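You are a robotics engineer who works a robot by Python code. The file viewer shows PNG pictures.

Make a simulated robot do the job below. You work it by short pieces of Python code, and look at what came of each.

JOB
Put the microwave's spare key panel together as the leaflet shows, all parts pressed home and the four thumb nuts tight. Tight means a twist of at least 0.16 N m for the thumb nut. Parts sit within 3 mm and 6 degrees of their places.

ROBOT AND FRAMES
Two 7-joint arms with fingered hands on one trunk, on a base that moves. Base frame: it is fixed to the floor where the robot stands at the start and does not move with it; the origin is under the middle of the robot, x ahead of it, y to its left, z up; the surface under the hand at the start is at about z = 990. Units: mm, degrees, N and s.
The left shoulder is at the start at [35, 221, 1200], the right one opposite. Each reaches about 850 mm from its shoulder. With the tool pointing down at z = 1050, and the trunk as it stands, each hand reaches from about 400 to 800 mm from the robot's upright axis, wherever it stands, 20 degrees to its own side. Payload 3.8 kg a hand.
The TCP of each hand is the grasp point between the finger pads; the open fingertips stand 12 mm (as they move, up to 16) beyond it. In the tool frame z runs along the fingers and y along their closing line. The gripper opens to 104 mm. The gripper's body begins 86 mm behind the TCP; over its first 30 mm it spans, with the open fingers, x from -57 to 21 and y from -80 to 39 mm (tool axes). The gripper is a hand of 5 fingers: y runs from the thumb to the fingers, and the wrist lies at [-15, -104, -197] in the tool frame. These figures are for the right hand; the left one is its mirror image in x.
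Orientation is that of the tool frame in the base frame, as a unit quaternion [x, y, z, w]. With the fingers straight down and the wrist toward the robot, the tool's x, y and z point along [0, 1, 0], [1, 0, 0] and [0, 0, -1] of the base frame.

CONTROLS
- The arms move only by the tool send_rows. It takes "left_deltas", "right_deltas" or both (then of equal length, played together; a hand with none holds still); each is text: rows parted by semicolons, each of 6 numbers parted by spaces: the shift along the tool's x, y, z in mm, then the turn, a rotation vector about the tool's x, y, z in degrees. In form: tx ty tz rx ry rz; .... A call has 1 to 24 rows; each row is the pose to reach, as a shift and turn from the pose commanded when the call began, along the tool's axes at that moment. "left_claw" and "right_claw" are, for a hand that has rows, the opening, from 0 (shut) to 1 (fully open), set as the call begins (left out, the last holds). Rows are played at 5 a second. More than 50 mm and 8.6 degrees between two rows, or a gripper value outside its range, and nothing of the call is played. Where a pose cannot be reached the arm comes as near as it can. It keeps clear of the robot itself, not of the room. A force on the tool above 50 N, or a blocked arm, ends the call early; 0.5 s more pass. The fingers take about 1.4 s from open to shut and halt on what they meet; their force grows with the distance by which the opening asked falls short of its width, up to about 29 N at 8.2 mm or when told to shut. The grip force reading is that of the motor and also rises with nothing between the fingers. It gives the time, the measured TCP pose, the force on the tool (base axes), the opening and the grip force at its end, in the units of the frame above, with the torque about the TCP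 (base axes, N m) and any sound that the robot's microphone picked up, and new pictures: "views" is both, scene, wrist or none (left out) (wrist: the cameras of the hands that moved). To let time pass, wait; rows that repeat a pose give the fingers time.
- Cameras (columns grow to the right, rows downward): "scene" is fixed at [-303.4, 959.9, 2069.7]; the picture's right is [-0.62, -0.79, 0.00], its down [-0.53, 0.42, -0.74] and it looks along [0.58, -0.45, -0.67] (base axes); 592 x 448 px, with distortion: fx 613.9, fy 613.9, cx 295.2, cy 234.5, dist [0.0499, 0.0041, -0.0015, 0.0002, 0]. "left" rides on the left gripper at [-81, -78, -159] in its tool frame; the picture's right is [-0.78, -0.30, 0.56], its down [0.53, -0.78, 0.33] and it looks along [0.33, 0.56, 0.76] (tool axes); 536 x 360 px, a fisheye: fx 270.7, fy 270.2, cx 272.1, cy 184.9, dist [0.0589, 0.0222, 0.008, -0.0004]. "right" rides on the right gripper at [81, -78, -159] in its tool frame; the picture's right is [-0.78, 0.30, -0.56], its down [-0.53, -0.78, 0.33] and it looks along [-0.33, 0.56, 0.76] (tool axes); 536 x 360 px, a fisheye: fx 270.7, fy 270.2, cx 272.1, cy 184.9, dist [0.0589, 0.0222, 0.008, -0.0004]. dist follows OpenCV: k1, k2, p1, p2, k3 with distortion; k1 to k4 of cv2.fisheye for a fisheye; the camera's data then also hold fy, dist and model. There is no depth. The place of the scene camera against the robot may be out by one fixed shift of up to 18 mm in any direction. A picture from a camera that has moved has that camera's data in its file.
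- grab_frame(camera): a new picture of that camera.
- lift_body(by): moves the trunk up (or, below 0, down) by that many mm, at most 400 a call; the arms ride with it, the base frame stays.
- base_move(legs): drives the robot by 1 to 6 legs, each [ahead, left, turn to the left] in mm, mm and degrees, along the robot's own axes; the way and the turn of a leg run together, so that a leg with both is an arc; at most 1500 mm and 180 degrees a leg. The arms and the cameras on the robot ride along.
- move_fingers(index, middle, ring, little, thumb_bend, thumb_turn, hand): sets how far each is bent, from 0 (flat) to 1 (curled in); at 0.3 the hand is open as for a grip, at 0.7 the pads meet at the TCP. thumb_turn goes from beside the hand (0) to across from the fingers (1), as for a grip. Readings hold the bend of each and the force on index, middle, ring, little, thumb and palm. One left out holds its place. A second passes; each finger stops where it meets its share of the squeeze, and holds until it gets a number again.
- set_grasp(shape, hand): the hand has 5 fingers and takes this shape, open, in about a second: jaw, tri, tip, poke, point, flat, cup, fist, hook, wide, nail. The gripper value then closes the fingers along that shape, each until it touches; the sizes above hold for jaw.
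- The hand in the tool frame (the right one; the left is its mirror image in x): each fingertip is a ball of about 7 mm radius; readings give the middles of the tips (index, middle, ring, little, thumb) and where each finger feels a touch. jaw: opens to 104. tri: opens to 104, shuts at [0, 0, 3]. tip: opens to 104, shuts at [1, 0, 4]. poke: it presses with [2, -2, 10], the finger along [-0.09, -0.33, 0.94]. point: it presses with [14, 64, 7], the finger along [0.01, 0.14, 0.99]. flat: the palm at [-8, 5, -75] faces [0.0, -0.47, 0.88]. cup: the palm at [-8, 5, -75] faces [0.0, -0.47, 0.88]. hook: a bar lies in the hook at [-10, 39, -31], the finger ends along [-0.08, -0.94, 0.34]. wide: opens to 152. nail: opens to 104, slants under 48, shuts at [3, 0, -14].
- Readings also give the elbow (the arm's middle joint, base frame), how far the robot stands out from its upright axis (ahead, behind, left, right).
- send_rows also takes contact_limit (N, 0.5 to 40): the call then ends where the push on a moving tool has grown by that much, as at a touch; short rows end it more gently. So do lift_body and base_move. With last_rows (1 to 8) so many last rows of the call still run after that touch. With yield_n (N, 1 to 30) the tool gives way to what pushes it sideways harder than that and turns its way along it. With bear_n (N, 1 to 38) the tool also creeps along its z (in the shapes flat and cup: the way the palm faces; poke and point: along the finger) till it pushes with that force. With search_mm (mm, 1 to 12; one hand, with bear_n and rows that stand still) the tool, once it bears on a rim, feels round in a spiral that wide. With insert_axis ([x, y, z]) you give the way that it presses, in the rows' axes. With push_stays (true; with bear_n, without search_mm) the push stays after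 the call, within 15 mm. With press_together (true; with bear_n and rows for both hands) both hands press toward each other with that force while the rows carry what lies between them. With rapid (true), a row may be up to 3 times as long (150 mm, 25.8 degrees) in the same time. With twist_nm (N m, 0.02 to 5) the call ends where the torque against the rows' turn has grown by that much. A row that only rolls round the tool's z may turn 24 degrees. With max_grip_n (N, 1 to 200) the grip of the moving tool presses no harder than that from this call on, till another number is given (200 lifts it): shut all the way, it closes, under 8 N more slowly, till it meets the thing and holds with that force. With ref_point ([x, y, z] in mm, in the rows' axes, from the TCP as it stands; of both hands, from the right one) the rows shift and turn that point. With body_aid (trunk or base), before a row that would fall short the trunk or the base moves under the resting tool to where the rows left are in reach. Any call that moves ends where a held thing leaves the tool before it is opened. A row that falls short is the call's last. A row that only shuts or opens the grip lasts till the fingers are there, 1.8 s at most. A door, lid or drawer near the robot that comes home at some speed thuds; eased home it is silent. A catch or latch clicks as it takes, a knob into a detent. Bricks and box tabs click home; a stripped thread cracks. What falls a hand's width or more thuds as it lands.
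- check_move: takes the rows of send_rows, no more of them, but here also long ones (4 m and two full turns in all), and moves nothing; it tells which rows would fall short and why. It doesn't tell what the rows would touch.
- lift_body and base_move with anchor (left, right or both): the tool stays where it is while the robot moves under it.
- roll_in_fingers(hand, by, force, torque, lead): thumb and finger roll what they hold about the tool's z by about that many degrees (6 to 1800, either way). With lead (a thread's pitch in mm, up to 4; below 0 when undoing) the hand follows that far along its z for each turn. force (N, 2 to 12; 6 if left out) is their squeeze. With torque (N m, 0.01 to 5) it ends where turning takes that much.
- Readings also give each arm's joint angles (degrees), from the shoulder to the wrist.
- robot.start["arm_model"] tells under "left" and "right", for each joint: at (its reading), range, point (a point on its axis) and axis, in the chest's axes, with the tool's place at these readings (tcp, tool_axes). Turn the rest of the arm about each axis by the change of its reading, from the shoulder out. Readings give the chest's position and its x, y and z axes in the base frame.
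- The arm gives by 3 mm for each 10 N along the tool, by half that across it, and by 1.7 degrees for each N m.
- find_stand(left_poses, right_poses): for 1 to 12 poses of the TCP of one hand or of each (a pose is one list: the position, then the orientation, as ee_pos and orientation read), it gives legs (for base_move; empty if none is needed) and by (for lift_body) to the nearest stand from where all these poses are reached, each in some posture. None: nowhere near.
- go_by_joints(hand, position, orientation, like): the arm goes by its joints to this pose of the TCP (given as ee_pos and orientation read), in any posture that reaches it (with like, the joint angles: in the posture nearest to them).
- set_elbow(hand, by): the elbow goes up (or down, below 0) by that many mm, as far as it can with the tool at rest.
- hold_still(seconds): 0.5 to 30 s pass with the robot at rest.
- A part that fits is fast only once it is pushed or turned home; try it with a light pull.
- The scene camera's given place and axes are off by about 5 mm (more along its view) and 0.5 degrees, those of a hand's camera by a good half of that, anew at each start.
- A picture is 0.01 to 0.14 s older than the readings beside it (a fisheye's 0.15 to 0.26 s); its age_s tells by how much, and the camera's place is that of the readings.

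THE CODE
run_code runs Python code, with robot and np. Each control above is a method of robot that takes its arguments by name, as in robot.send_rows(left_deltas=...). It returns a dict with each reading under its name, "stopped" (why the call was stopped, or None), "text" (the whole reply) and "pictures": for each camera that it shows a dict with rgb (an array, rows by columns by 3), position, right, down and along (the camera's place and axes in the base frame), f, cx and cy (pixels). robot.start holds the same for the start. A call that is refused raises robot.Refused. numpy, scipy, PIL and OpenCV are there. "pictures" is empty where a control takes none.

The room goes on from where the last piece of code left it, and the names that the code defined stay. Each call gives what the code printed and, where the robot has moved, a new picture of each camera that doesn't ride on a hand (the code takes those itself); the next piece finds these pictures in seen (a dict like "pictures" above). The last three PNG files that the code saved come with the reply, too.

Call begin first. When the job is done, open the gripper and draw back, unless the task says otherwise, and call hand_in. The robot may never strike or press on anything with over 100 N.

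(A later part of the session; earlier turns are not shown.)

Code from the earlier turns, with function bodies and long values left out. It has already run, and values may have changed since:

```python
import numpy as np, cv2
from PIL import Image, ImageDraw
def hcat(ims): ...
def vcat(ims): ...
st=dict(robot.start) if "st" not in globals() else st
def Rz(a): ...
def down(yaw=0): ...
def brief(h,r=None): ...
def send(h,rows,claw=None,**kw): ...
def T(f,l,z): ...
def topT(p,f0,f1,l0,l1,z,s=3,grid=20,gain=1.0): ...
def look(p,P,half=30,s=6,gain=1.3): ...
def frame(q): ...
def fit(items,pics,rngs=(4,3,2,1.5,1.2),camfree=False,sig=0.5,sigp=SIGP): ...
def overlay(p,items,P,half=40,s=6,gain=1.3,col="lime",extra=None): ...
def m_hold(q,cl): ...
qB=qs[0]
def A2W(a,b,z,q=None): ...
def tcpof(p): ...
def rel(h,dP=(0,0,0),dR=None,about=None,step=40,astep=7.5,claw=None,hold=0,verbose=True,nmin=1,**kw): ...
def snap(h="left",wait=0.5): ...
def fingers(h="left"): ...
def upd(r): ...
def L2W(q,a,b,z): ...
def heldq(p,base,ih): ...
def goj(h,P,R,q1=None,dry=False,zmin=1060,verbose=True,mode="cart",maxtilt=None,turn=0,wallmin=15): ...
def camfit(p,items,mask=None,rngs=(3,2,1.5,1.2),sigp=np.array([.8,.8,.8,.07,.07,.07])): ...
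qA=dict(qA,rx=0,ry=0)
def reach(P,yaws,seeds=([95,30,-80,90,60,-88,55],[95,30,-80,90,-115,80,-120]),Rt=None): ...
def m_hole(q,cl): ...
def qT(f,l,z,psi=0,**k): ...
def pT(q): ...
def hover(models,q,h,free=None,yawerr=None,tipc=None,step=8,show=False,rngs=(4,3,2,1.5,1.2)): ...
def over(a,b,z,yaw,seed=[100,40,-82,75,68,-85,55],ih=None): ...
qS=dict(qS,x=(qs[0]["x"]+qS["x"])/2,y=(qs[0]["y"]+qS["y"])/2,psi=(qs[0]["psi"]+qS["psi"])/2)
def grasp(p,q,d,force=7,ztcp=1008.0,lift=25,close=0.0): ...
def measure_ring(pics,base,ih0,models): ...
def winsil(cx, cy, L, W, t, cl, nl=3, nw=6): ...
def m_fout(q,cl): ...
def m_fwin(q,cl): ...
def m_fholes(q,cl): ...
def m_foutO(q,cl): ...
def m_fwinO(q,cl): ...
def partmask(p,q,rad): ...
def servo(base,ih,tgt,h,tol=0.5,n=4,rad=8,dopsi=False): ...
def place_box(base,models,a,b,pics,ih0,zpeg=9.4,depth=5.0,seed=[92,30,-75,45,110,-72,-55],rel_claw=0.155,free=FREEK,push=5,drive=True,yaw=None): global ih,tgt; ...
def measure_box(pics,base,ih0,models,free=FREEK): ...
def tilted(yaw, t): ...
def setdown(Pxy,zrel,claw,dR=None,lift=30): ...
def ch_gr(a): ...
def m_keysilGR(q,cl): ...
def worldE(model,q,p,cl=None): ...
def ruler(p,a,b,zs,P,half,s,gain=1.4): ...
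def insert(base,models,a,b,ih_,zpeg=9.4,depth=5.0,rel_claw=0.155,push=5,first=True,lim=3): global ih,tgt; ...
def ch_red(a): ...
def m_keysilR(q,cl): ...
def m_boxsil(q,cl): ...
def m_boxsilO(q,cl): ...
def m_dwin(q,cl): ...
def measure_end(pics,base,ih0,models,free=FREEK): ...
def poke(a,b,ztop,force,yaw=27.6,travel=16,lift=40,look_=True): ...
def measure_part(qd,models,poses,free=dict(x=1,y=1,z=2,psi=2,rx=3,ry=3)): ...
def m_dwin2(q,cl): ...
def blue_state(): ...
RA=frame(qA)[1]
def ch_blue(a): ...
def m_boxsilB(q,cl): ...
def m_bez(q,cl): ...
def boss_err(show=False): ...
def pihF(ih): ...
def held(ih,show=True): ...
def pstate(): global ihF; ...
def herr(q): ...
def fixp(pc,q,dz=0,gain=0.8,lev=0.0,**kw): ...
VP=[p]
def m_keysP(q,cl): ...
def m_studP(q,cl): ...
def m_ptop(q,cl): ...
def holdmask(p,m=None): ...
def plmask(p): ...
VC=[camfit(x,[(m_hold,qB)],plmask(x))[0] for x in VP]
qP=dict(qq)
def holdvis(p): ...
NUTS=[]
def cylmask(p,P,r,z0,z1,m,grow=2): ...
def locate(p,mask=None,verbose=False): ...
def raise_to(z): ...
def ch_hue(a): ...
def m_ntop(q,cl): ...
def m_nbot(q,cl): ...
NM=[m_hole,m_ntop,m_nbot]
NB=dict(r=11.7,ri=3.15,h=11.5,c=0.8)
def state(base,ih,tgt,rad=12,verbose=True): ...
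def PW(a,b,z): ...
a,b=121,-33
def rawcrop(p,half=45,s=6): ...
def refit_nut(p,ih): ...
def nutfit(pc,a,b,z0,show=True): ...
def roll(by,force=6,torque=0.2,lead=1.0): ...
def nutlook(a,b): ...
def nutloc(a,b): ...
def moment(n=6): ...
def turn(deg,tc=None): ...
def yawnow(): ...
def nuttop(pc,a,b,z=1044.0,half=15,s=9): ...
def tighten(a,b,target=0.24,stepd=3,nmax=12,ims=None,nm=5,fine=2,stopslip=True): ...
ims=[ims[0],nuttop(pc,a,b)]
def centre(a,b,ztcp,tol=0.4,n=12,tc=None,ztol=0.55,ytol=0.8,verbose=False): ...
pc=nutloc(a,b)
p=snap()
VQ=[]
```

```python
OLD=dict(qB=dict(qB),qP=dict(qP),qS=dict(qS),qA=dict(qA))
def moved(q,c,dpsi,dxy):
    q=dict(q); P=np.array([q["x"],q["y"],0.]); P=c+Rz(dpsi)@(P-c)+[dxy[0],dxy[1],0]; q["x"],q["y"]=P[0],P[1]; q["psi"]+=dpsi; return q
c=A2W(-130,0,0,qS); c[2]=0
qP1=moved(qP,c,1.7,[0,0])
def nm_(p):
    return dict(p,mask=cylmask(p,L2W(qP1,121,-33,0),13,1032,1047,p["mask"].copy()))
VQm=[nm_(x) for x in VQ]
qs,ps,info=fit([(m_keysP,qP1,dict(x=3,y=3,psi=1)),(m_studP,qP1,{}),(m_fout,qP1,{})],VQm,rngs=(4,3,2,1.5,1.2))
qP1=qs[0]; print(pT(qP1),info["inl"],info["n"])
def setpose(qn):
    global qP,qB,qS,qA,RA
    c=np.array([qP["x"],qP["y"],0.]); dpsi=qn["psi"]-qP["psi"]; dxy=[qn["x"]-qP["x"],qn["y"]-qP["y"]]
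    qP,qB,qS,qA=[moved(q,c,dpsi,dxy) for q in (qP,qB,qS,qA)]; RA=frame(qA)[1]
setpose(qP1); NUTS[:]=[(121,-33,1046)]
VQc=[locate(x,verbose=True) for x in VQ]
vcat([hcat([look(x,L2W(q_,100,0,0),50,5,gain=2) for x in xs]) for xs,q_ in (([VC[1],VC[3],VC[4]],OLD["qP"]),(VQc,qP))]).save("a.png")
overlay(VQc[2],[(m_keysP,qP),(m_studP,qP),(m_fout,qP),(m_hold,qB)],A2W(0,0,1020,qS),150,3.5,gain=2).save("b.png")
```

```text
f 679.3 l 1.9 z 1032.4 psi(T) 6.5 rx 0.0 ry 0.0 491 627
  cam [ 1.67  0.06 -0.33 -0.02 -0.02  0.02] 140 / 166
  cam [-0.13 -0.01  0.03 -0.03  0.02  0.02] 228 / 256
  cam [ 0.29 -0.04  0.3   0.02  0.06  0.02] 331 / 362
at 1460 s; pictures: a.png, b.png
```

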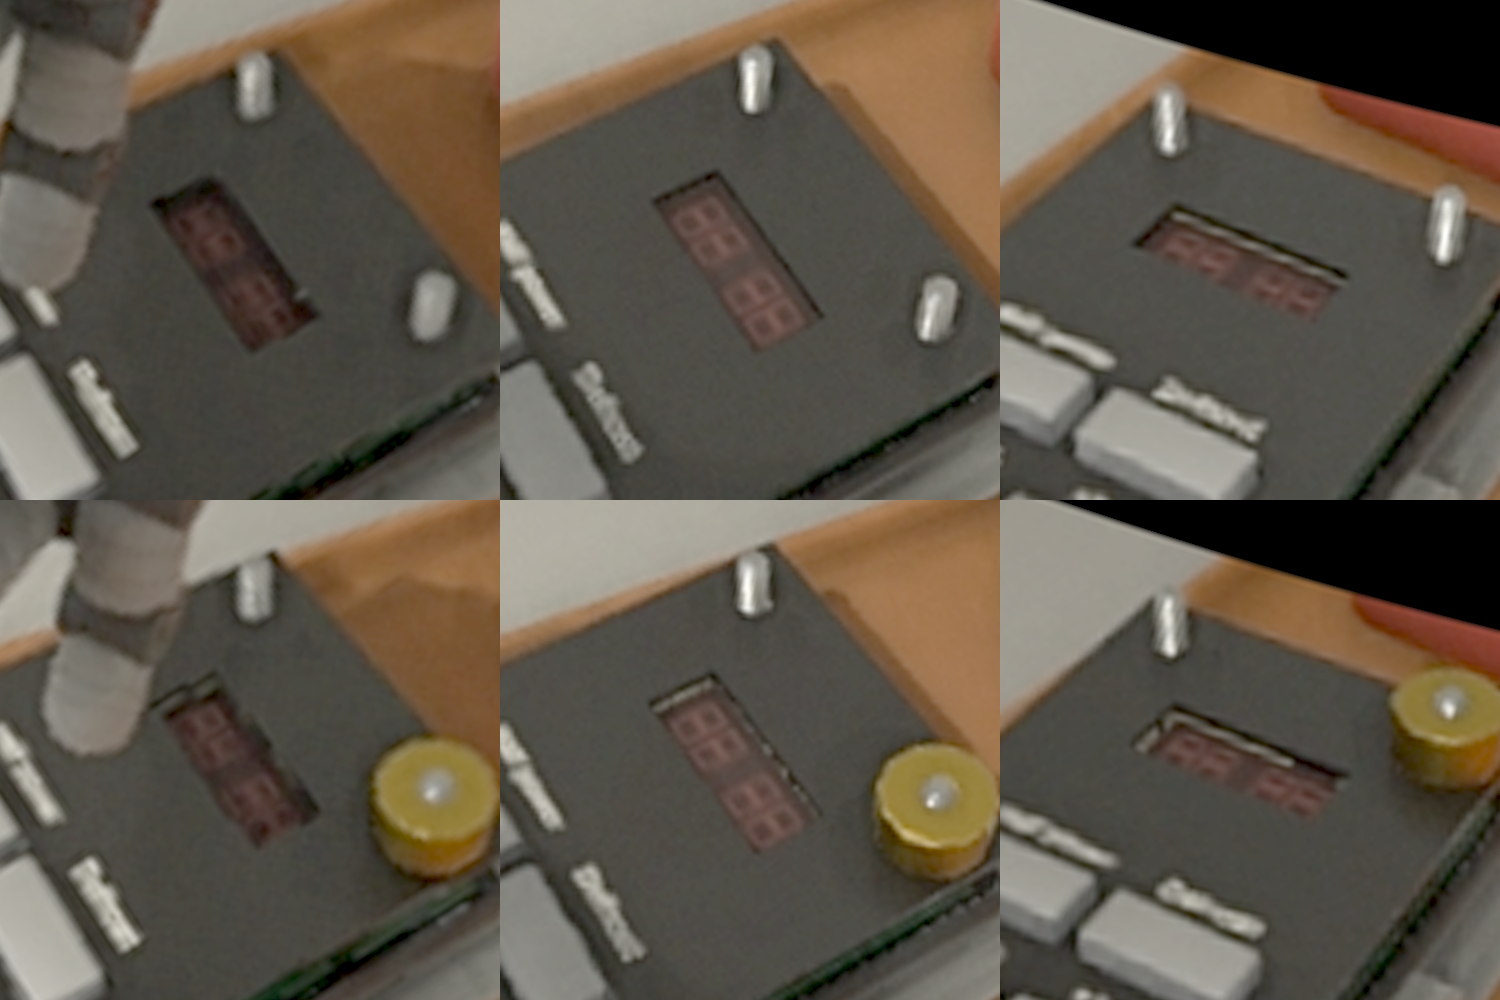

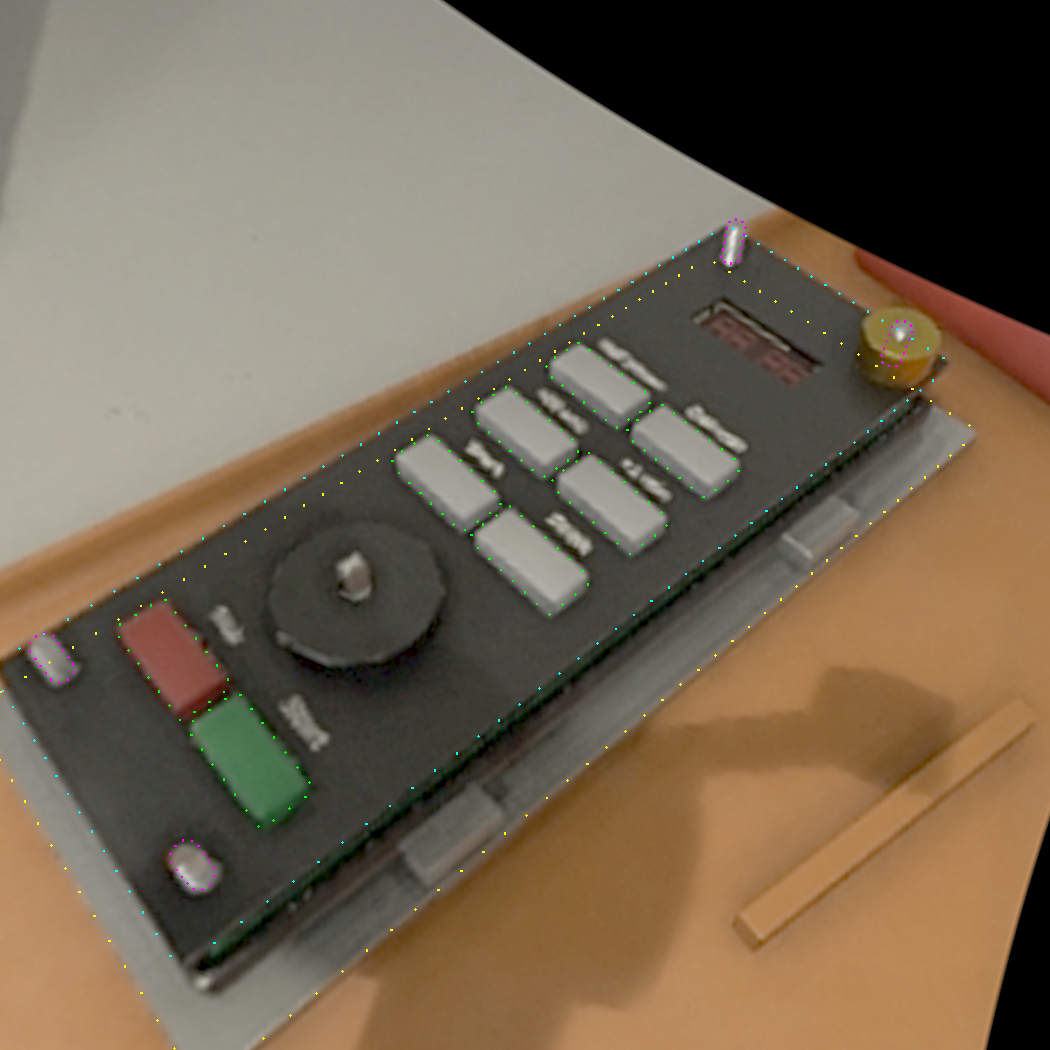

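```python
pcs=[dict(camfit(nm_(x),[(m_keysP,qP),(m_studP,qP),(m_fout,qP)])[0]) for x in VQ]
pcs=[dict(x,mask=plmask(x)) for x in pcs]
qs,_,info=fit([(m_hold,qB,dict(x=2,y=2,psi=.5))],pcs,rngs=(3,2,1.5,1.2)); print((RA.T@(frame(qs[0])[0]-frame(qB)[0])).round(2),qs[0]["psi"]-qB["psi"],info["inl"],info["n"]); qB=qs[0]
print(reach(T(711,336,1010),[0,15,25,40],seeds=([95,65,-80,70,70,-70,25],)))
def picknut(f,l,yaw,seed,R=None,ztcp=1008.2):
    q=qT(f,l,1007.0,**NB); R=down(yaw) if R is None else R
    send("left",[[0]*6],claw=0.33)
    goj("left",np.array([q["x"],q["y"],1085.]),R,q1=seed,zmin=1065)
    rel("left",[0,0,-25],step=12,verbose=False)
    p,q,d=hover(NM,q,22); rel("left",d,step=8,verbose=False)
    p,q,d=hover(NM,q,9,rngs=(2.5,2,1.5,1.2))
    hcat([overlay(p,[(m,q) for m in NM],[q["x"],q["y"],1004],40,6)]).save("a.png")
    return p,q,d
p,q,d=picknut(711,336,23,[95,65,-80,70,70,-70,25])
```

```text
[-0.02 -0.26  0.  ] -0.0348093242754679 121 136
[(0, 57, [65, 78, -54, 68, 91, -58, -14]), (15, 58, [66, 80, -57, 75, 78, -57, 10]), (25, 56, [67, 80, -58, 78, 70, -59, 25]), (40, 49, [69, 78, -60, 80, 59, -66, 45])]
goj q1 [ 94.  80. -78.  76.  75. -67.  20.] margin 48 n 1 wall/elbow/lowest [ 466.  116. 1074.] tilt 1 jump 23
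left p [ 524.6  585.2 1085.5] z [ 0. -0. -1.] yaw 23.0 F [0.2, -0.4, 0.6] M [-0.02, -0.01, 0.0] w 34.3 gf 0.1 ff [0.0, 0.0, 0.0, 0.0, 0.1, 0.0] | stop: None
   q [85.9, 79.9, -67.7, 76.1, 73.5, -67.8, 19.3]
  part f 710.3 l 335.7 z 1007.0 psi(T) 0.0 rx 0.0 ry 0.0 inl 51 / 54 pinch off [-0.1  0.3 29.2]
  part f 711.1 l 335.3 z 1007.0 psi(T) 0.0 rx 0.0 ry 0.0 inl 34 / 43 pinch off [ 0.4  1.2 13. ]
at 1465 s; pictures: scene, a.png
```

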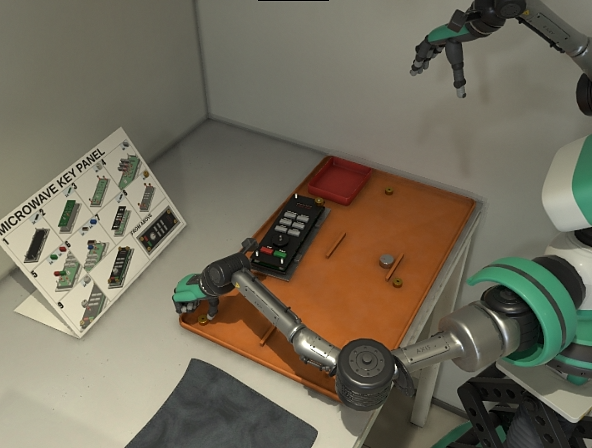

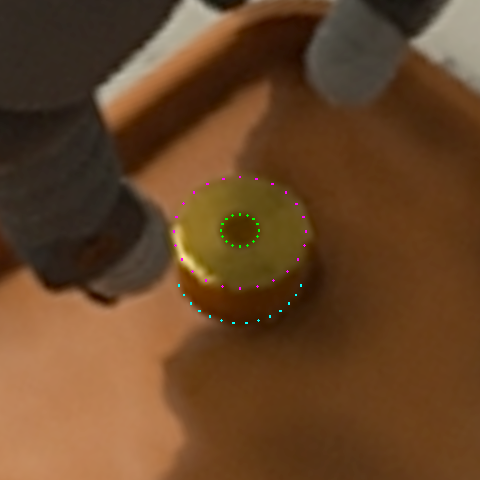

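```python
def takenut(p,q,d):
    pg,pl,ih0=grasp(p,q,d,force=7,ztcp=1008.2)
    assert 13<st["left_gripper_width"]<23
    return measure_ring([pg,pl],NB,ih0,[m_hole,m_ntop])
def bringnut(a,b,yaw,seed,ih):
    raise_to(1095)
    over(a,b,1088,yaw,seed=seed,ih=ih)
    tgt=PW(a,b,1046.3)
    ih=refit_nut(snap(),ih)
    pc,q,bot,e=servo(NB,ih,tgt,8,n=1,rad=12); ih=refit_nut(pc,ih)
    im0=overlay(pc,[(m,heldq(pc,NB,ih)) for m in NM]+[(m_studP,qP)],tgt+[0,0,8],28,8)
    pc,q,bot,e=servo(NB,ih,tgt,2.2,tol=0.5,n=6,rad=12); ih=refit_nut(pc,ih)
    hcat([im0,overlay(pc,[(m,heldq(pc,NB,ih)) for m in NM]+[(m_studP,qP)],tgt+[0,0,8],28,8)]).save("b.png")
    return ih,tgt
ihn=takenut(p,q,d)
a,b=-121,33
ihn,tgt=bringnut(a,b,29,[90,60,-72,85,55,-80,55],ihn)
```

```text
w 19.3 ff [6.6, 0.0, 0.0, 0.0, 6.5, 0.0] tips [[0.5, 15.5, 4.1], [7.2, -3.3, -56.5], [-0.5, -17.5, 3.1]] touch [[-0.4, 11.0, 4.6], None, None, None, [0.3, -10.9, 3.0]] meanF [-0.19, -0.22, 0.19]
  grasp z 1007.7 ih0 (array([0.54, 0.95, 0.71]), array([0.13, 0.15, 0.2 ])) w 19.3 [6.6, 0.0, 0.0, 0.1, 6.6, 0.0]
  inhand (array([0.83, 0.07, 0.69]), array([-0.15,  0.87,  0.  ])) 24 34
  inhand (array([ 1.04, -0.  ,  0.68]), array([-0.09,  1.15,  0.  ])) 26 35
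goj q1 [ 90.  60. -72.  87.  57. -82.  53.] margin 33 n 1 wall/elbow/lowest [ 395.  111. 1074.] tilt 2 jump 34
left p [ 595.9  385.9 1088.4] z [-0. -0. -1.] yaw 29.0 F [0.0, -0.1, 0.4] M [0.04, 0.04, 0.0] w 19.3 gf 7.4 ff [6.5, 0.1, 0.0, 0.0, 6.4, 0.0] | stop: None
   q [88.2, 59.5, -68.6, 86.5, 56.2, -83.2, 52.3]
  inhand (array([0.83, 0.03, 0.68]), array([-0.09,  0.71,  0.  ])) r 11.79 28 32
  err a,b,z [ 0.65  0.57 31.59] psi -0.3 rx 0.5 ry 0.5 | cam [0.4 0.1 1.3] 226 / 282 F [-0.39, -0.06, -0.77]
  err a,b,z [-0.08  0.62  8.33] psi -0.3 rx 0.5 ry 0.5 | cam [ 0.4 -0.1  0.9] 198 / 264 F [-0.55, -0.28, -0.53]
  inhand (array([ 0.62, -0.6 ,  0.69]), array([-0.09,  0.71,  0.  ])) r 11.13 23 30
  err a,b,z [ 0.14 -0.03  8.49] psi -0.4 rx 0.5 ry 0.5 | cam [ 0.3 -0.1  1. ] 189 / 266 F [-0.32, 0.22, -0.47]
  err a,b,z [-0.1  -0.41  1.84] psi -0.3 rx 0.5 ry 0.5 | cam [ 0.5 -0.3  1.9] 193 / 265 F [0.09, -0.15, -0.32]
  inhand (array([ 0.6 , -0.59,  0.69]), array([-0.09,  0.71,  0.  ])) r 11.16 26 35
at 1480 s; pictures: scene, b.png
```

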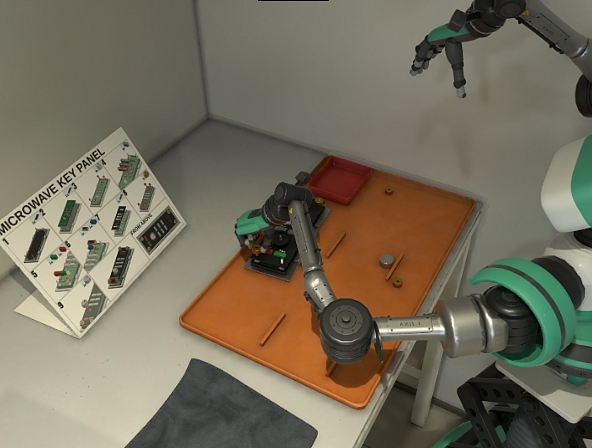

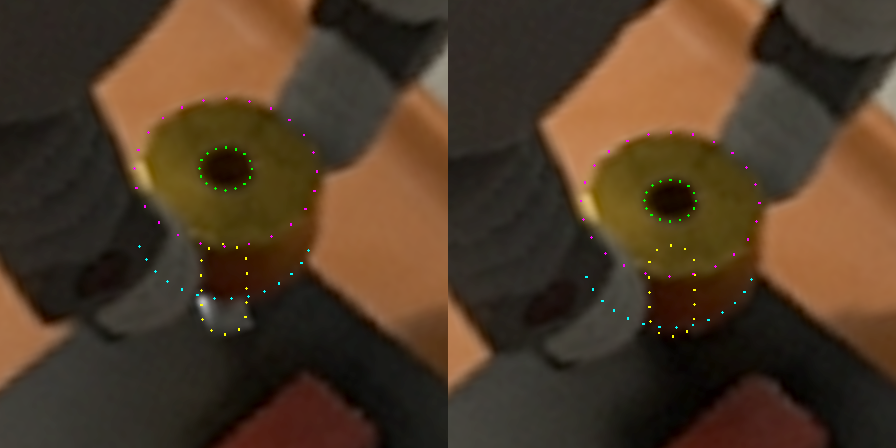

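```python
def dropnut(ih,tgt):
    for k in range(3):
        pc,q,bot,e=state(NB,ih,tgt,verbose=False)
        r=rel("left",[0,0,1034.6-bot[2]],step=0.7,contact_limit=2.5,verbose=False); pc,q,bot,e=state(NB,ih,tgt); fingers()
        F=np.array(st.get("left_mean force") or st["left_contact_force"])
        if bot[2]<1037.3 or F[2]>1.2 or not r["stopped"]: break
        if np.hypot(*F[:2])>1.5: rel("left",[*(0.3*F[:2]/np.hypot(*F[:2])),0],verbose=False)
    refit_nut(pc,ih); print("bottom %.1f"%bot[2])
    hcat([overlay(pc,[(m,q) for m in NM]+[(m_studP,qP)],tgt,28,8),look(pc,tgt,28,8,gain=2)]).save("b.png")
    return bot[2]
zb=dropnut(ihn,tgt)
```

```text
left p [ 594.6  385.9 1046.2] z [-0. -0. -1.] yaw 28.8 F [-0.1, 0.3, 2.1] M [-0.03, 0.02, 0.01] w 19.7 gf 6.8 ff [6.8, 0.0, 0.1, 0.0, 7.0, 0.0] | stop: stopped in row 19 (left hand): the force on the tool changed by as much as was asked; the commanded pose now lies on the row's line, as far along as the tool got
  err a,b,z [-0.19 -0.5  -9.31] psi -0.4 rx 0.5 ry 0.5 | cam [0.9 0.3 2.1] 184 / 260 F [-0.5, 0.03, 1.56]
   w 19.7 ff [6.7, 0.0, 0.0, 0.1, 6.9, 0.1] tips [[-0.3, 16.1, 4.0], [8.4, -3.2, -58.4], [-0.2, -16.6, 3.2]] touch [[-0.6, 10.8, 3.4], None, None, None, [-1.0, -10.8, 2.9]] meanF [-0.5, 0.03, 1.56]
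  inhand (array([ 0.82, -0.26,  0.69]), array([-0.09,  0.71,  0.  ])) r 11.56 29 34
bottom 1037.0
at 1485 s; pictures: scene, b.png
```

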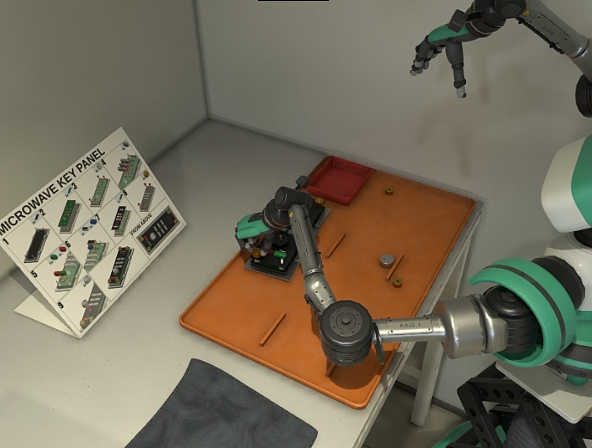

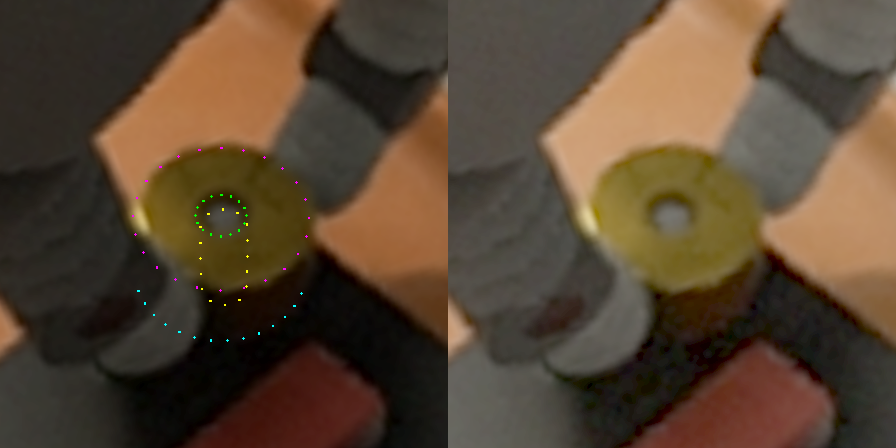

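```python
im0=look(snap(),tgt,22,9,gain=2)
r=roll(720,torque=None,lead=1.0); pc,q,im=nutlook(a,b); fingers(); print(pc["info"]["cam"],pc["info"]["inl"],pc["info"]["n"])
hcat([im0,im]).save("b.png")
overlay(pc,[(m_keysP,qP),(m_studP,qP),(m_fout,qP),(holdvis(pc),qB)],A2W(-50,0,1030,qS),120,4,gain=2).save("a.png")
```

```text
roll: ['fingers rolled: 719.0', 'strokes: 21'] | stopped: None | pos [594.8, 385.9, 1046.5] yaw 28.8 t 1527.3
  nut top 1044.28 r 10.95 18 23 tcp [   1.18    0.39 1047.07]
   w 28.2 ff [0.0, 0.0, 0.1, 0.1, 0.0, 0.0] tips [[1.0, 19.9, 4.1], [9.4, -3.0, -48.0], [0.6, -22.1, 2.8]] touch None meanF [0.22, -0.14, -0.08]
[[ 0.95 -0.18  0.44  0.    0.05 -0.02]] 178 244
at 1528 s; pictures: scene, b.png, a.png
```

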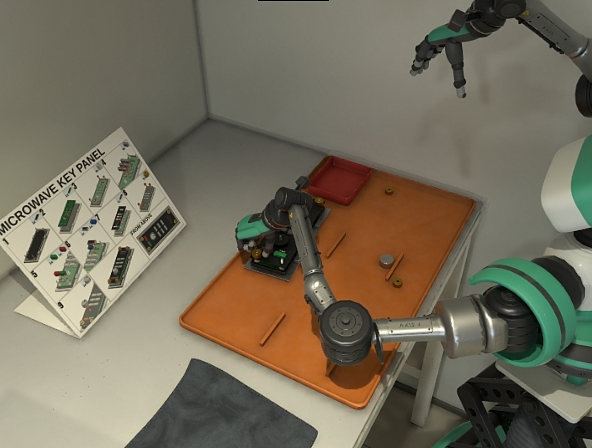

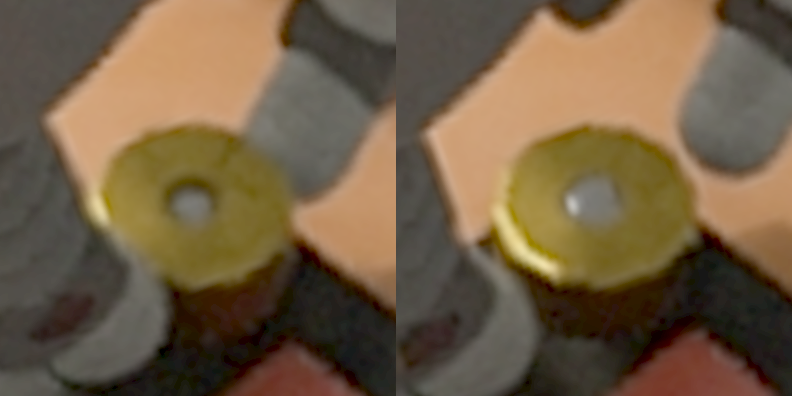

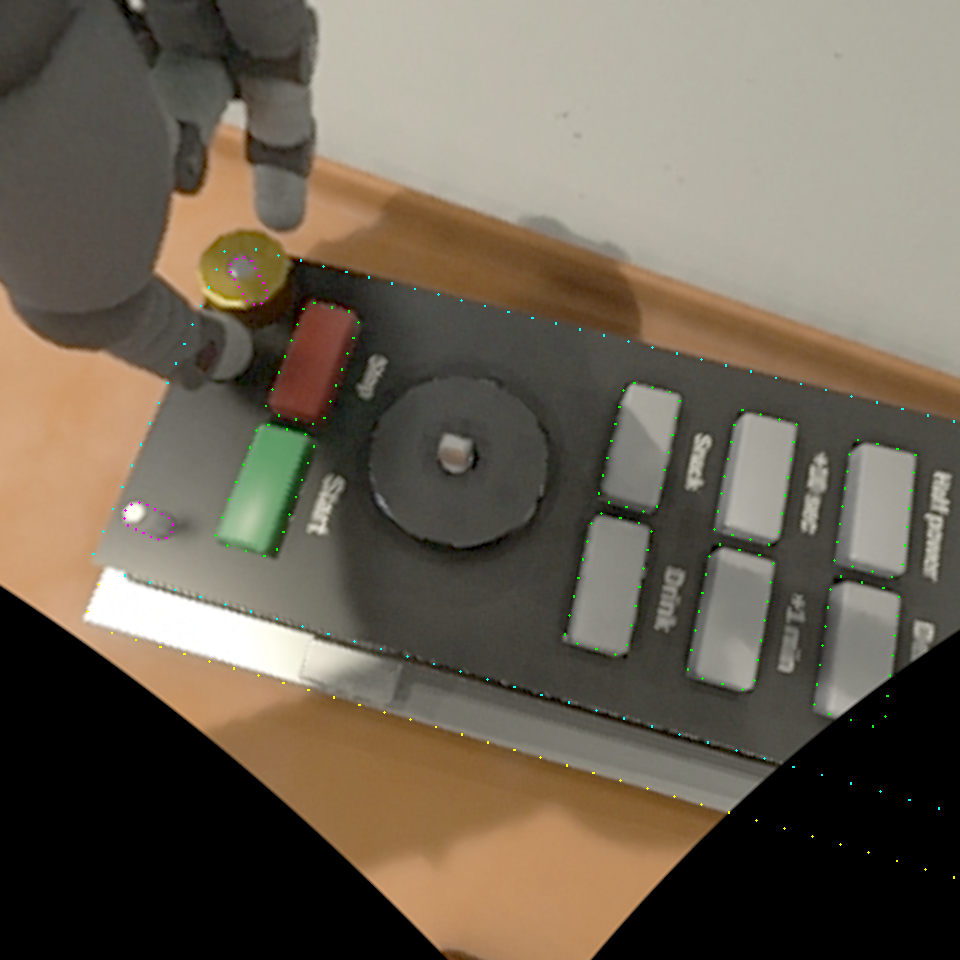

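```python
TC=np.array([0,0.0,0.])
pc=centre(a,b,1045.4,tol=0.5,ztol=0.7); ims=[nuttop(pc,a,b)]
r=roll(360,force=8,torque=None,lead=0.3); pc,q,im=nutlook(a,b); fingers(); ims.append(nuttop(pc,a,b))
hcat(ims+[im]).save("b.png")
```

```text
centred 2 tool off [-0.3   0.34 -0.13] ff [0.0, 0.0]
roll: ['fingers rolled: 360.0', 'strokes: 11'] | stopped: None | pos [594.9, 385.7, 1046.1] yaw -7.7 t 1562.8
  nut top 1043.51 r 12.01 15 21 tcp [   1.07   -0.19 1047.39]
   w 27.0 ff [0.0, 0.0, 0.0, 0.0, 0.0, 0.1] tips [[0.2, 19.8, 3.6], [9.0, -4.3, -47.3], [-0.1, -19.9, 3.5]] touch None meanF [0.21, 0.18, -0.17]
at 1563 s; pictures: scene, b.png
```

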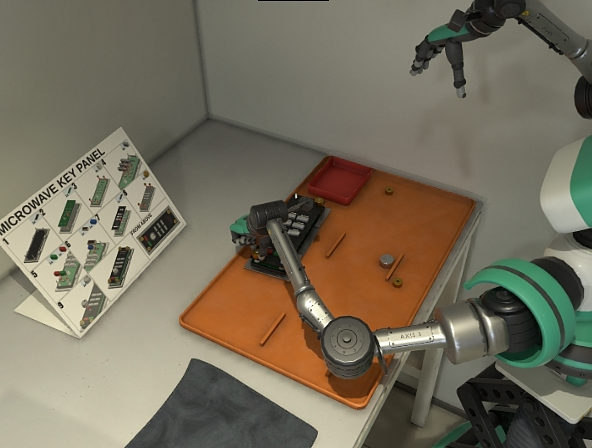

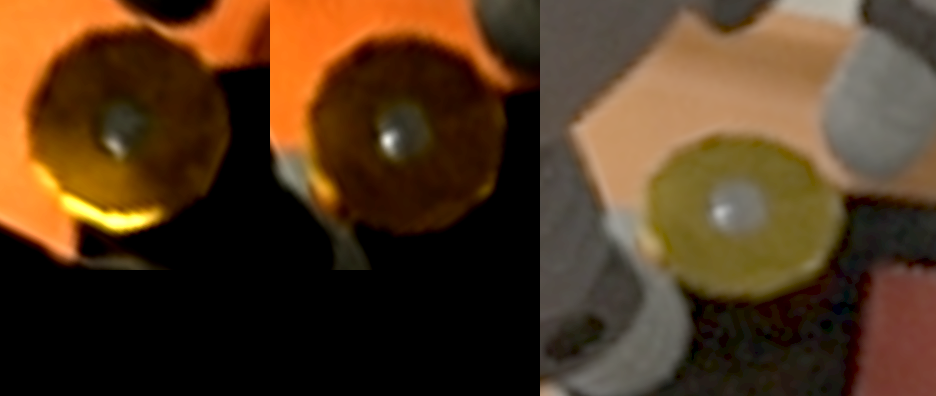

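```python
def wristtight(a,b,yaw0,target=0.205,maxdeg=40,ztcp=1045.0,force=200,nm=5):
    global TC
    send("left",[[0]*6],claw=0.30)
    if abs(yaw0-yawnow())>1: rel("left",[0,0,0.5],Rz(yaw0-yawnow()),verbose=False)
    TC=np.array([0,0.5,0.]); pc=centre(a,b,ztcp,tol=0.45)
    if not pc["ok"]: return None
    im=nuttop(pc,a,b)
    send("left",[[0]*6]*2,claw=0.0,max_grip_n=12)
    send("left",[[0]*6]*2,claw=0.0,max_grip_n=force); fingers()
    log=[]; tot=0
    while tot<maxdeg and st["left_gripper_width"]>12:
        sd=4 if not log or log[-1]<0.11 else (2 if log[-1]<0.175 else 1.2)
        r=turn(sd); tot+=sd; M,F,ms=moment(nm)
        if M[2]>target-0.015 and st["left_gripper_width"]>12:
            M2,F2,ms2=moment(4); ms=np.r_[ms,ms2]; M[2]=ms.mean()
        log.append(M[2])
        print("  %4.1f deg Mz %.3f +-%.3f"%(tot,M[2],ms.std()/np.sqrt(len(ms)-1)),"F",F.round(1),"ff",[st["left_finger forces"][i] for i in (0,4)],"tips",[st["left_fingertips"][i] for i in (0,4)],"w",st["left_gripper_width"])
        if M[2]>=target or r["stopped"] or np.linalg.norm(F)>8: break
    send("left",[[0]*6]*2,claw=0.30); fingers()
    pc=nutloc(a,b); hcat([im,nuttop(pc,a,b)]).save("b.png"); print("max %.3f"%max(log+[0]),"yaw %.1f"%yawnow(),"cam",pc["info"]["cam"][0][:3].round(1))
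    return log
log=wristtight(a,b,29)
```

```text
centred 4 tool off [-0.26 -0.23 -0.31] ff [0.1, 0.0]
   w 14.4 ff [27.8, 0.0, 0.0, 0.1, 26.1, 0.0] tips [[-1.6, 14.3, 4.4], [8.3, -1.3, -59.0], [0.1, -15.9, 2.4]] touch [[-0.1, 10.7, 4.1], None, None, None, [-0.6, -10.9, 1.7]] meanF [1.83, 0.69, -0.05]
   4.0 deg Mz -0.008 +-0.012 F [ 3.2 -1.6  0.2] ff [27.4, 25.7] tips [[-0.6, 15.2, 3.2], [-0.8, -15.7, 1.4]] w 13.9
   8.0 deg Mz 0.094 +-0.011 F [ 1.6 -1.9 -0. ] ff [25.8, 27.0] tips [[-0.6, 14.7, 4.5], [-1.4, -15.9, 1.5]] w 14.1
  12.0 deg Mz 0.108 +-0.012 F [ 1.3 -3.3  0.1] ff [25.7, 27.3] tips [[-0.6, 14.7, 4.5], [-1.4, -15.9, 1.5]] w 14.0
  16.0 deg Mz 0.128 +-0.011 F [-0.2 -3.9  0. ] ff [25.2, 27.9] tips [[-0.6, 14.7, 4.5], [-1.4, -15.9, 1.5]] w 14.0
  18.0 deg Mz 0.018 +-0.004 F [ 1.5 -3.8  0.1] ff [26.4, 27.0] tips [[-1.0, 10.4, 3.7], [-1.1, -12.6, 1.8]] w 11.8
   w 32.5 ff [0.0, 0.1, 0.0, 0.1, 0.1, 0.1] tips [[-0.1, 23.2, 4.1], [8.6, -4.3, -47.8], [0.3, -23.3, 3.0]] touch None meanF [0.56, -1.28, 0.26]
max 0.128 yaw 10.9 cam [0.3 0.2 0.4]
at 1591 s; pictures: scene, b.png
```

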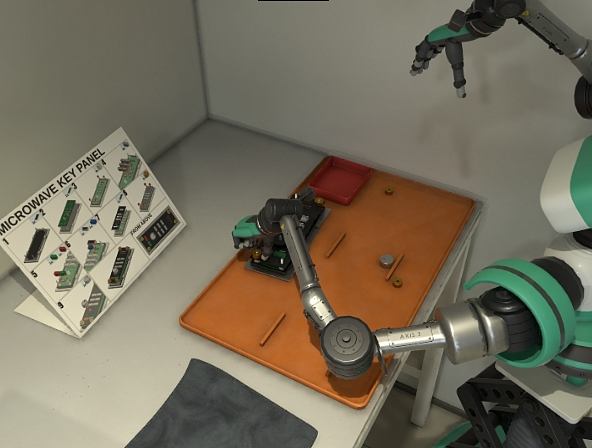

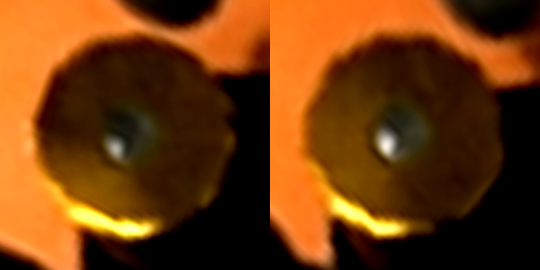

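```python
rel("left",[0,0,35],step=10,verbose=False); rel("left",[0,0,0],Rz(29-yawnow()),verbose=False)
ims=[rawcrop(snap(),55,4)]
upd(robot.set_grasp(shape="nail",hand="left"))
for c in (0.32,0.22,0.14):
    send("left",[[0]*6]*2,claw=c); p=snap(); fingers(); print(st["left_bend"]); ims.append(rawcrop(p,55,4))
vcat([hcat(ims[:2]),hcat(ims[2:])]).save("b.png")
```

```text
w 34.8 ff [0.0, 0.1, 0.0, 0.0, 0.0, 0.1] tips [[-1.9, 23.6, -14.2], [8.9, -4.1, -46.8], [-2.0, -24.1, -14.6]] touch None meanF [-0.35, -0.51, -0.38]
[0.69, 0.93, 0.95, 0.96, 0.49, 1.0]
   w 21.7 ff [0.1, 0.0, 0.0, 0.0, 0.1, 0.1] tips [[-1.7, 18.4, -13.0], [8.8, -3.7, -47.5], [-2.6, -19.7, -14.6]] touch None meanF [0.12, -0.04, 0.08]
[0.72, 0.93, 0.95, 0.96, 0.5, 1.0]
   w 14.3 ff [0.0, 0.0, 0.0, 0.1, 0.0, 0.0] tips [[-3.0, 15.1, -12.8], [9.4, -3.8, -47.2], [-2.2, -15.2, -15.4]] touch None meanF [0.06, -0.02, 0.23]
[0.73, 0.93, 0.95, 0.96, 0.5, 1.0]
at 1600 s; pictures: scene, b.png
```

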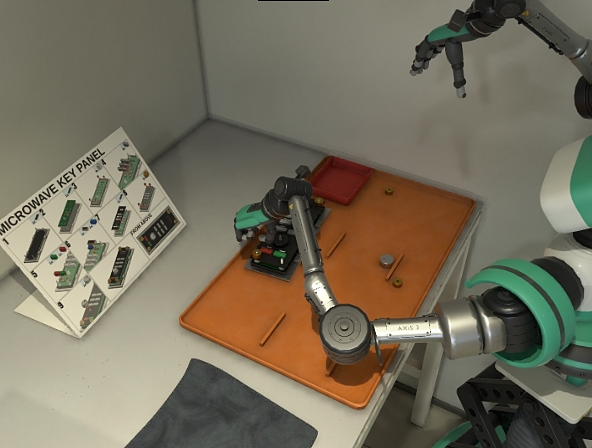

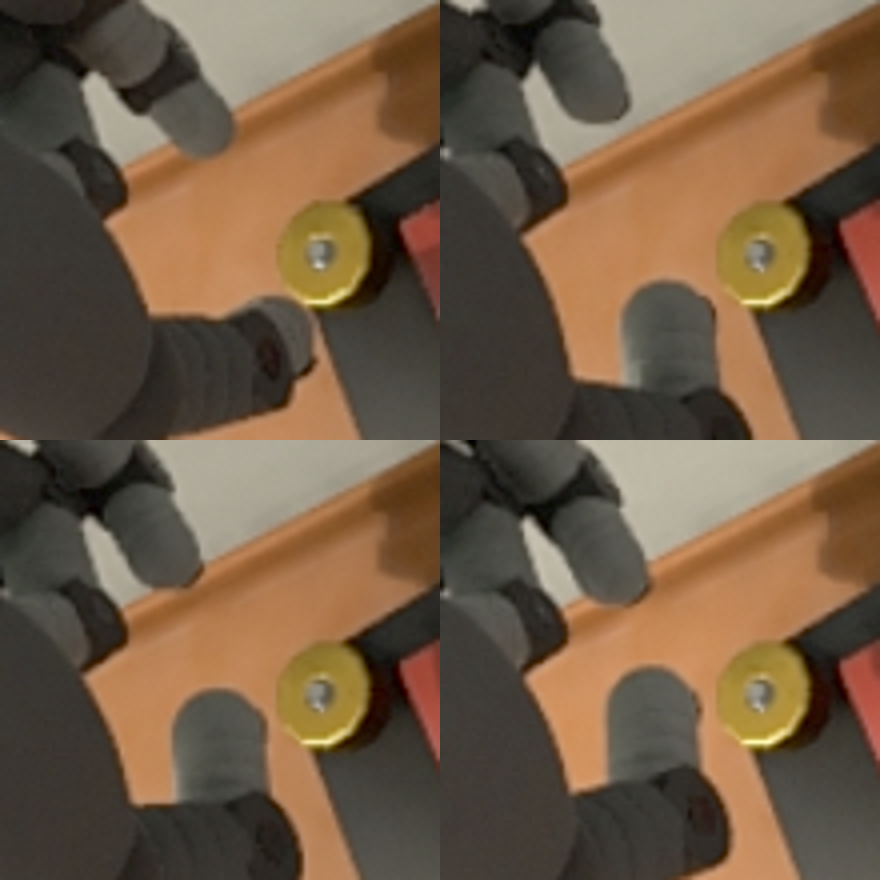

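```python
send("left",[[0]*6]*2,claw=0.29); fingers()
TC=np.array([-2.2,-0.3,0.])
pc=centre(a,b,1045,n=1); pc=centre(a,b,1031,tol=0.45,ztol=1.2)
r=rel("left",[0,0,-6],step=0.5,contact_limit=1.5,verbose=False); pc=nutloc(a,b); fingers(); Pc,Rc=tcpof(pc); print("tcp",Pc[2],(Rc.T@(Pc+Rc@TC-PW(a,b,Pc[2]))).round(2))
hcat([rawcrop(pc,55,4),look(pc,PW(a,b,1040),40,5.5,gain=2)]).save("b.png")
```

```text
w 30.3 ff [0.1, 0.1, 0.0, 0.0, 0.1, 0.0] tips [[-2.1, 22.3, -13.3], [9.4, -3.8, -47.2], [-1.9, -23.3, -15.0]] touch None meanF [-0.08, 0.01, -0.05]
  NOT centred 1 tool off [-0.44  0.18 -0.78] ff [0.0, 0.1]
  centred 2 tool off [-0.35  0.21 -0.09] ff [0.1, 0.0]
   w 30.3 ff [0.0, 0.0, 0.0, 0.1, 0.1, 0.0] tips [[-2.1, 22.3, -13.3], [9.4, -3.8, -47.2], [-1.9, -23.3, -15.0]] touch None meanF [-0.22, -0.04, 0.01]
tcp 1025.7618801288331 [ 1.03  0.47 -0.01]
at 1614 s; pictures: scene, b.png
```

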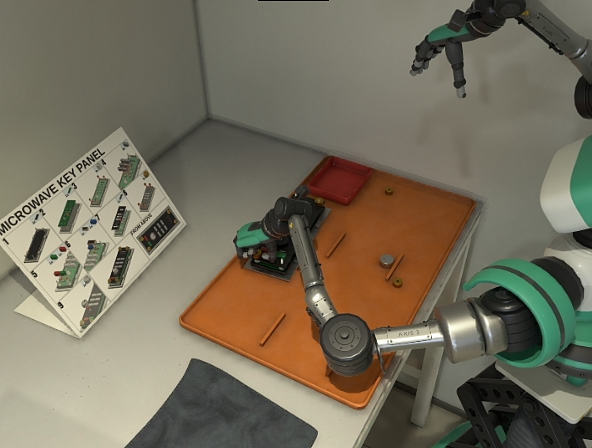

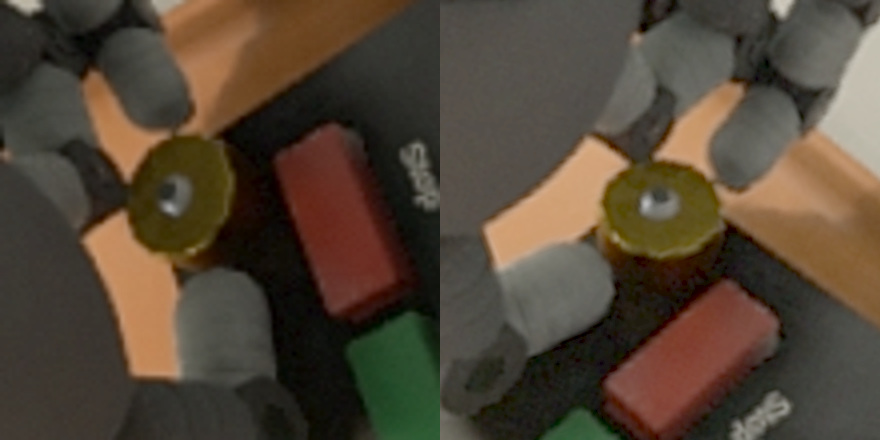

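```python
r=rel("left",[0,0,-3.5],step=0.35,contact_limit=1.5,verbose=False); pc=nutloc(a,b); fingers(); Pc,Rc=tcpof(pc); print("tcp",Pc[2],(Rc.T@(Pc+Rc@TC-PW(a,b,Pc[2]))).round(2))
zt=Pc[2]
```

```text
w 30.6 ff [0.0, 0.0, 0.0, 0.0, 0.1, 0.0] tips [[-2.1, 22.3, -13.3], [9.4, -3.8, -47.2], [-1.3, -22.7, -16.1]] touch None meanF [-2.04, -0.65, 5.01]
tcp 1024.6611587762825 [-0.15 -0.23 -0.01]
at 1616 s; pictures: scene
```

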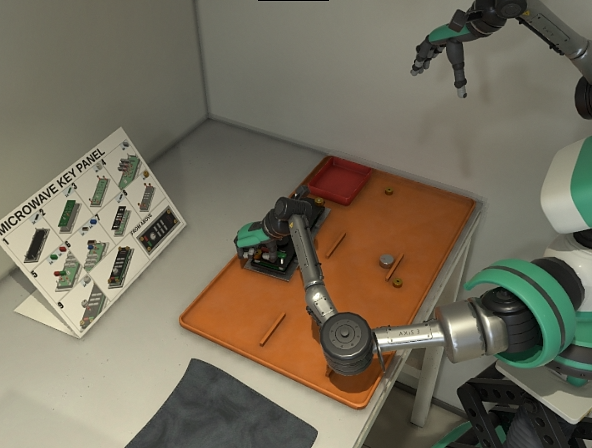

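```python
rel("left",[0,0,2.2],verbose=False); pc=centre(a,b,1026.3,tol=0.45,ztol=0.45); fingers(); ims=[nuttop(pc,a,b)]
send("left",[[0]*6]*2,claw=0.0,max_grip_n=10); fingers()
send("left",[[0]*6]*2,claw=0.0,max_grip_n=20); fingers(); print(moment(3))
p=snap(); hcat([rawcrop(p,55,4),look(p,PW(a,b,1040),40,5.5,gain=2)]).save("b.png")
```

```text
centred 1 tool off [ 0.23 -0.03  0.43] ff [0.1, 0.1]
   w 30.3 ff [0.1, 0.0, 0.0, 0.0, 0.1, 0.1] tips [[-2.1, 22.3, -13.3], [9.4, -3.8, -47.2], [-1.2, -22.4, -15.5]] touch None meanF [-0.52, 0.1, 0.4]
   w 19.4 ff [0.1, 0.1, 0.0, 0.2, 0.0, 0.0] tips [[-3.3, 17.1, -13.9], [7.4, -3.5, -47.4], [-2.2, -17.8, -14.8]] touch None meanF [-0.41, 0.32, 1.47]
   w 16.3 ff [15.7, 0.1, 0.0, 0.1, 16.0, 0.1] tips [[-3.6, 15.4, -14.6], [7.4, -3.6, -56.0], [-4.4, -16.0, -14.5]] touch [[-2.0, 11.1, -8.3], None, None, None, [-1.8, -11.7, -7.2]] meanF [-0.86, 0.5, 2.36]
(array([-0.02, -0.02,  0.07]), array([-2.09,  1.78,  2.98]), array([0.06, 0.08, 0.06]))
at 1623 s; pictures: scene, b.png
```

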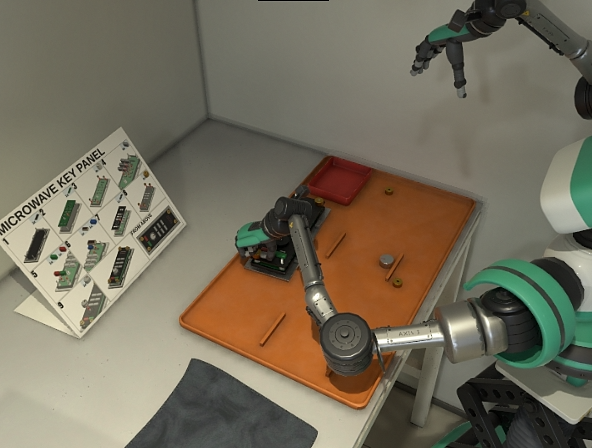

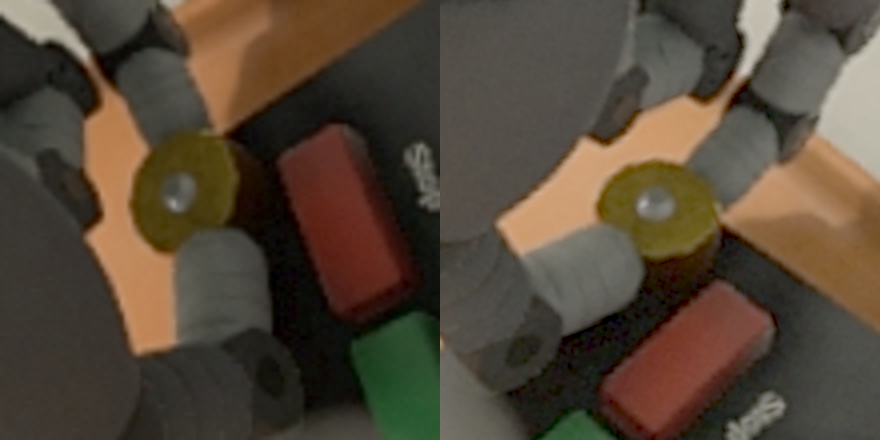

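```python
send("left",[[0]*6]*2,claw=0.29); TC=np.array([-2.6,-0.3,0.]); rel("left",[0,0,1.5],verbose=False); pc=centre(a,b,1027.9,tol=0.45,ztol=0.45)
send("left",[[0]*6]*3,claw=0.0,max_grip_n=10); fingers()
send("left",[[0]*6]*2,claw=0.0,max_grip_n=200); fingers(); print(moment(3)); fingers(); brief("left")
def turnloop(target=0.205,maxdeg=40,nm=4,wmin=12):
    log=[]; tot=0
    while tot<maxdeg and st["left_gripper_width"]>wmin:
        sd=4 if not log or log[-1]<0.11 else (2.5 if log[-1]<0.175 else 1.5)
        r=turn(sd); tot+=sd; M,F,ms=moment(nm)
        if M[2]>target-0.015 and st["left_gripper_width"]>wmin:
            M2,F2,ms2=moment(4); ms=np.r_[ms,ms2]; M[2]=ms.mean()
        log.append(M[2])
        print("  %4.1f deg Mz %.3f +-%.3f"%(tot,M[2],ms.std()/np.sqrt(len(ms)-1)),"F",F.round(1),"ff",[st["left_finger forces"][i] for i in (0,4)],"tips",[st["left_fingertips"][i] for i in (0,4)],"w",st["left_gripper_width"])
        if M[2]>=target or r["stopped"] or np.linalg.norm(F)>8: break
    return log
if st["left_gripper_width"]>12: log=turnloop(0.22,32)
fingers(); send("left",[[0]*6]*2,claw=0.29); pc=nutloc(a,b); hcat(ims+[nuttop(pc,a,b)]).save("b.png")
```

```text
centred 3 tool off [ 0.39  0.1  -0.13] ff [0.1, 0.1]
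   w 17.2 ff [10.6, 0.0, 0.1, 0.1, 9.6, 0.0] tips [[-2.7, 15.7, -13.4], [8.4, -4.0, -55.2], [-1.8, -17.0, -14.8]] touch [[-1.1, 11.6, -11.2], None, None, None, [-2.5, -12.3, -14.0]] meanF [0.34, 0.61, 0.38]
   w 15.8 ff [27.6, 0.0, 0.1, 0.0, 26.2, 0.1] tips [[-2.7, 15.7, -13.4], [7.8, -2.5, -58.9], [-1.8, -17.0, -14.8]] touch [[-2.2, 11.2, -7.8], None, None, None, [-2.0, -11.8, -11.1]] meanF [0.99, 1.9, 1.13]
(array([ 0.  , -0.05, -0.04]), array([1.4 , 1.52, 2.5 ]), array([-0.03, -0.06, -0.03]))
   w 15.8 ff [28.0, 0.0, 0.0, 0.0, 26.6, 0.1] tips [[-2.7, 15.7, -13.4], [7.8, -2.5, -58.9], [-1.8, -17.0, -14.8]] touch [[-1.7, 11.2, -7.3], None, None, None, [-1.7, -11.7, -10.7]] meanF [1.46, 1.66, 2.61]
left p [ 593.5  388.9 1026.9] z [ 0.01 -0.   -1.  ] yaw 28.9 F [0.4, 0.7, 2.6] M [-0.02, -0.09, -0.03] w 15.8 gf 28.7 ff [28.0, 0.0, 0.0, 0.0, 26.6, 0.1] | stop: None
   4.0 deg Mz 0.058 +-0.025 F [-0.8  3.4  3.5] ff [28.2, 26.8] tips [[-2.7, 15.7, -13.4], [-3.3, -17.9, -14.7]] w 15.7
   8.0 deg Mz 0.180 +-0.007 F [0.2 3.  3.7] ff [28.0, 24.8] tips [[-2.7, 15.7, -13.4], [-4.2, -17.8, -15.7]] w 15.7
   9.5 deg Mz 0.223 +-0.009 F [0.8 4.3 3.9] ff [30.1, 26.3] tips [[-2.7, 15.7, -13.4], [-2.2, -17.1, -14.4]] w 15.7
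   w 15.7 ff [30.1, 0.0, 0.0, 0.0, 26.3, 0.0] tips [[-2.7, 15.7, -13.4], [7.8, -2.5, -58.9], [-2.2, -17.1, -14.4]] touch [[-0.8, 11.1, -8.4], None, None, None, [-1.3, -10.9, -11.0]] meanF [1.24, 3.12, 3.73]
at 1645 s; pictures: scene, b.png
```

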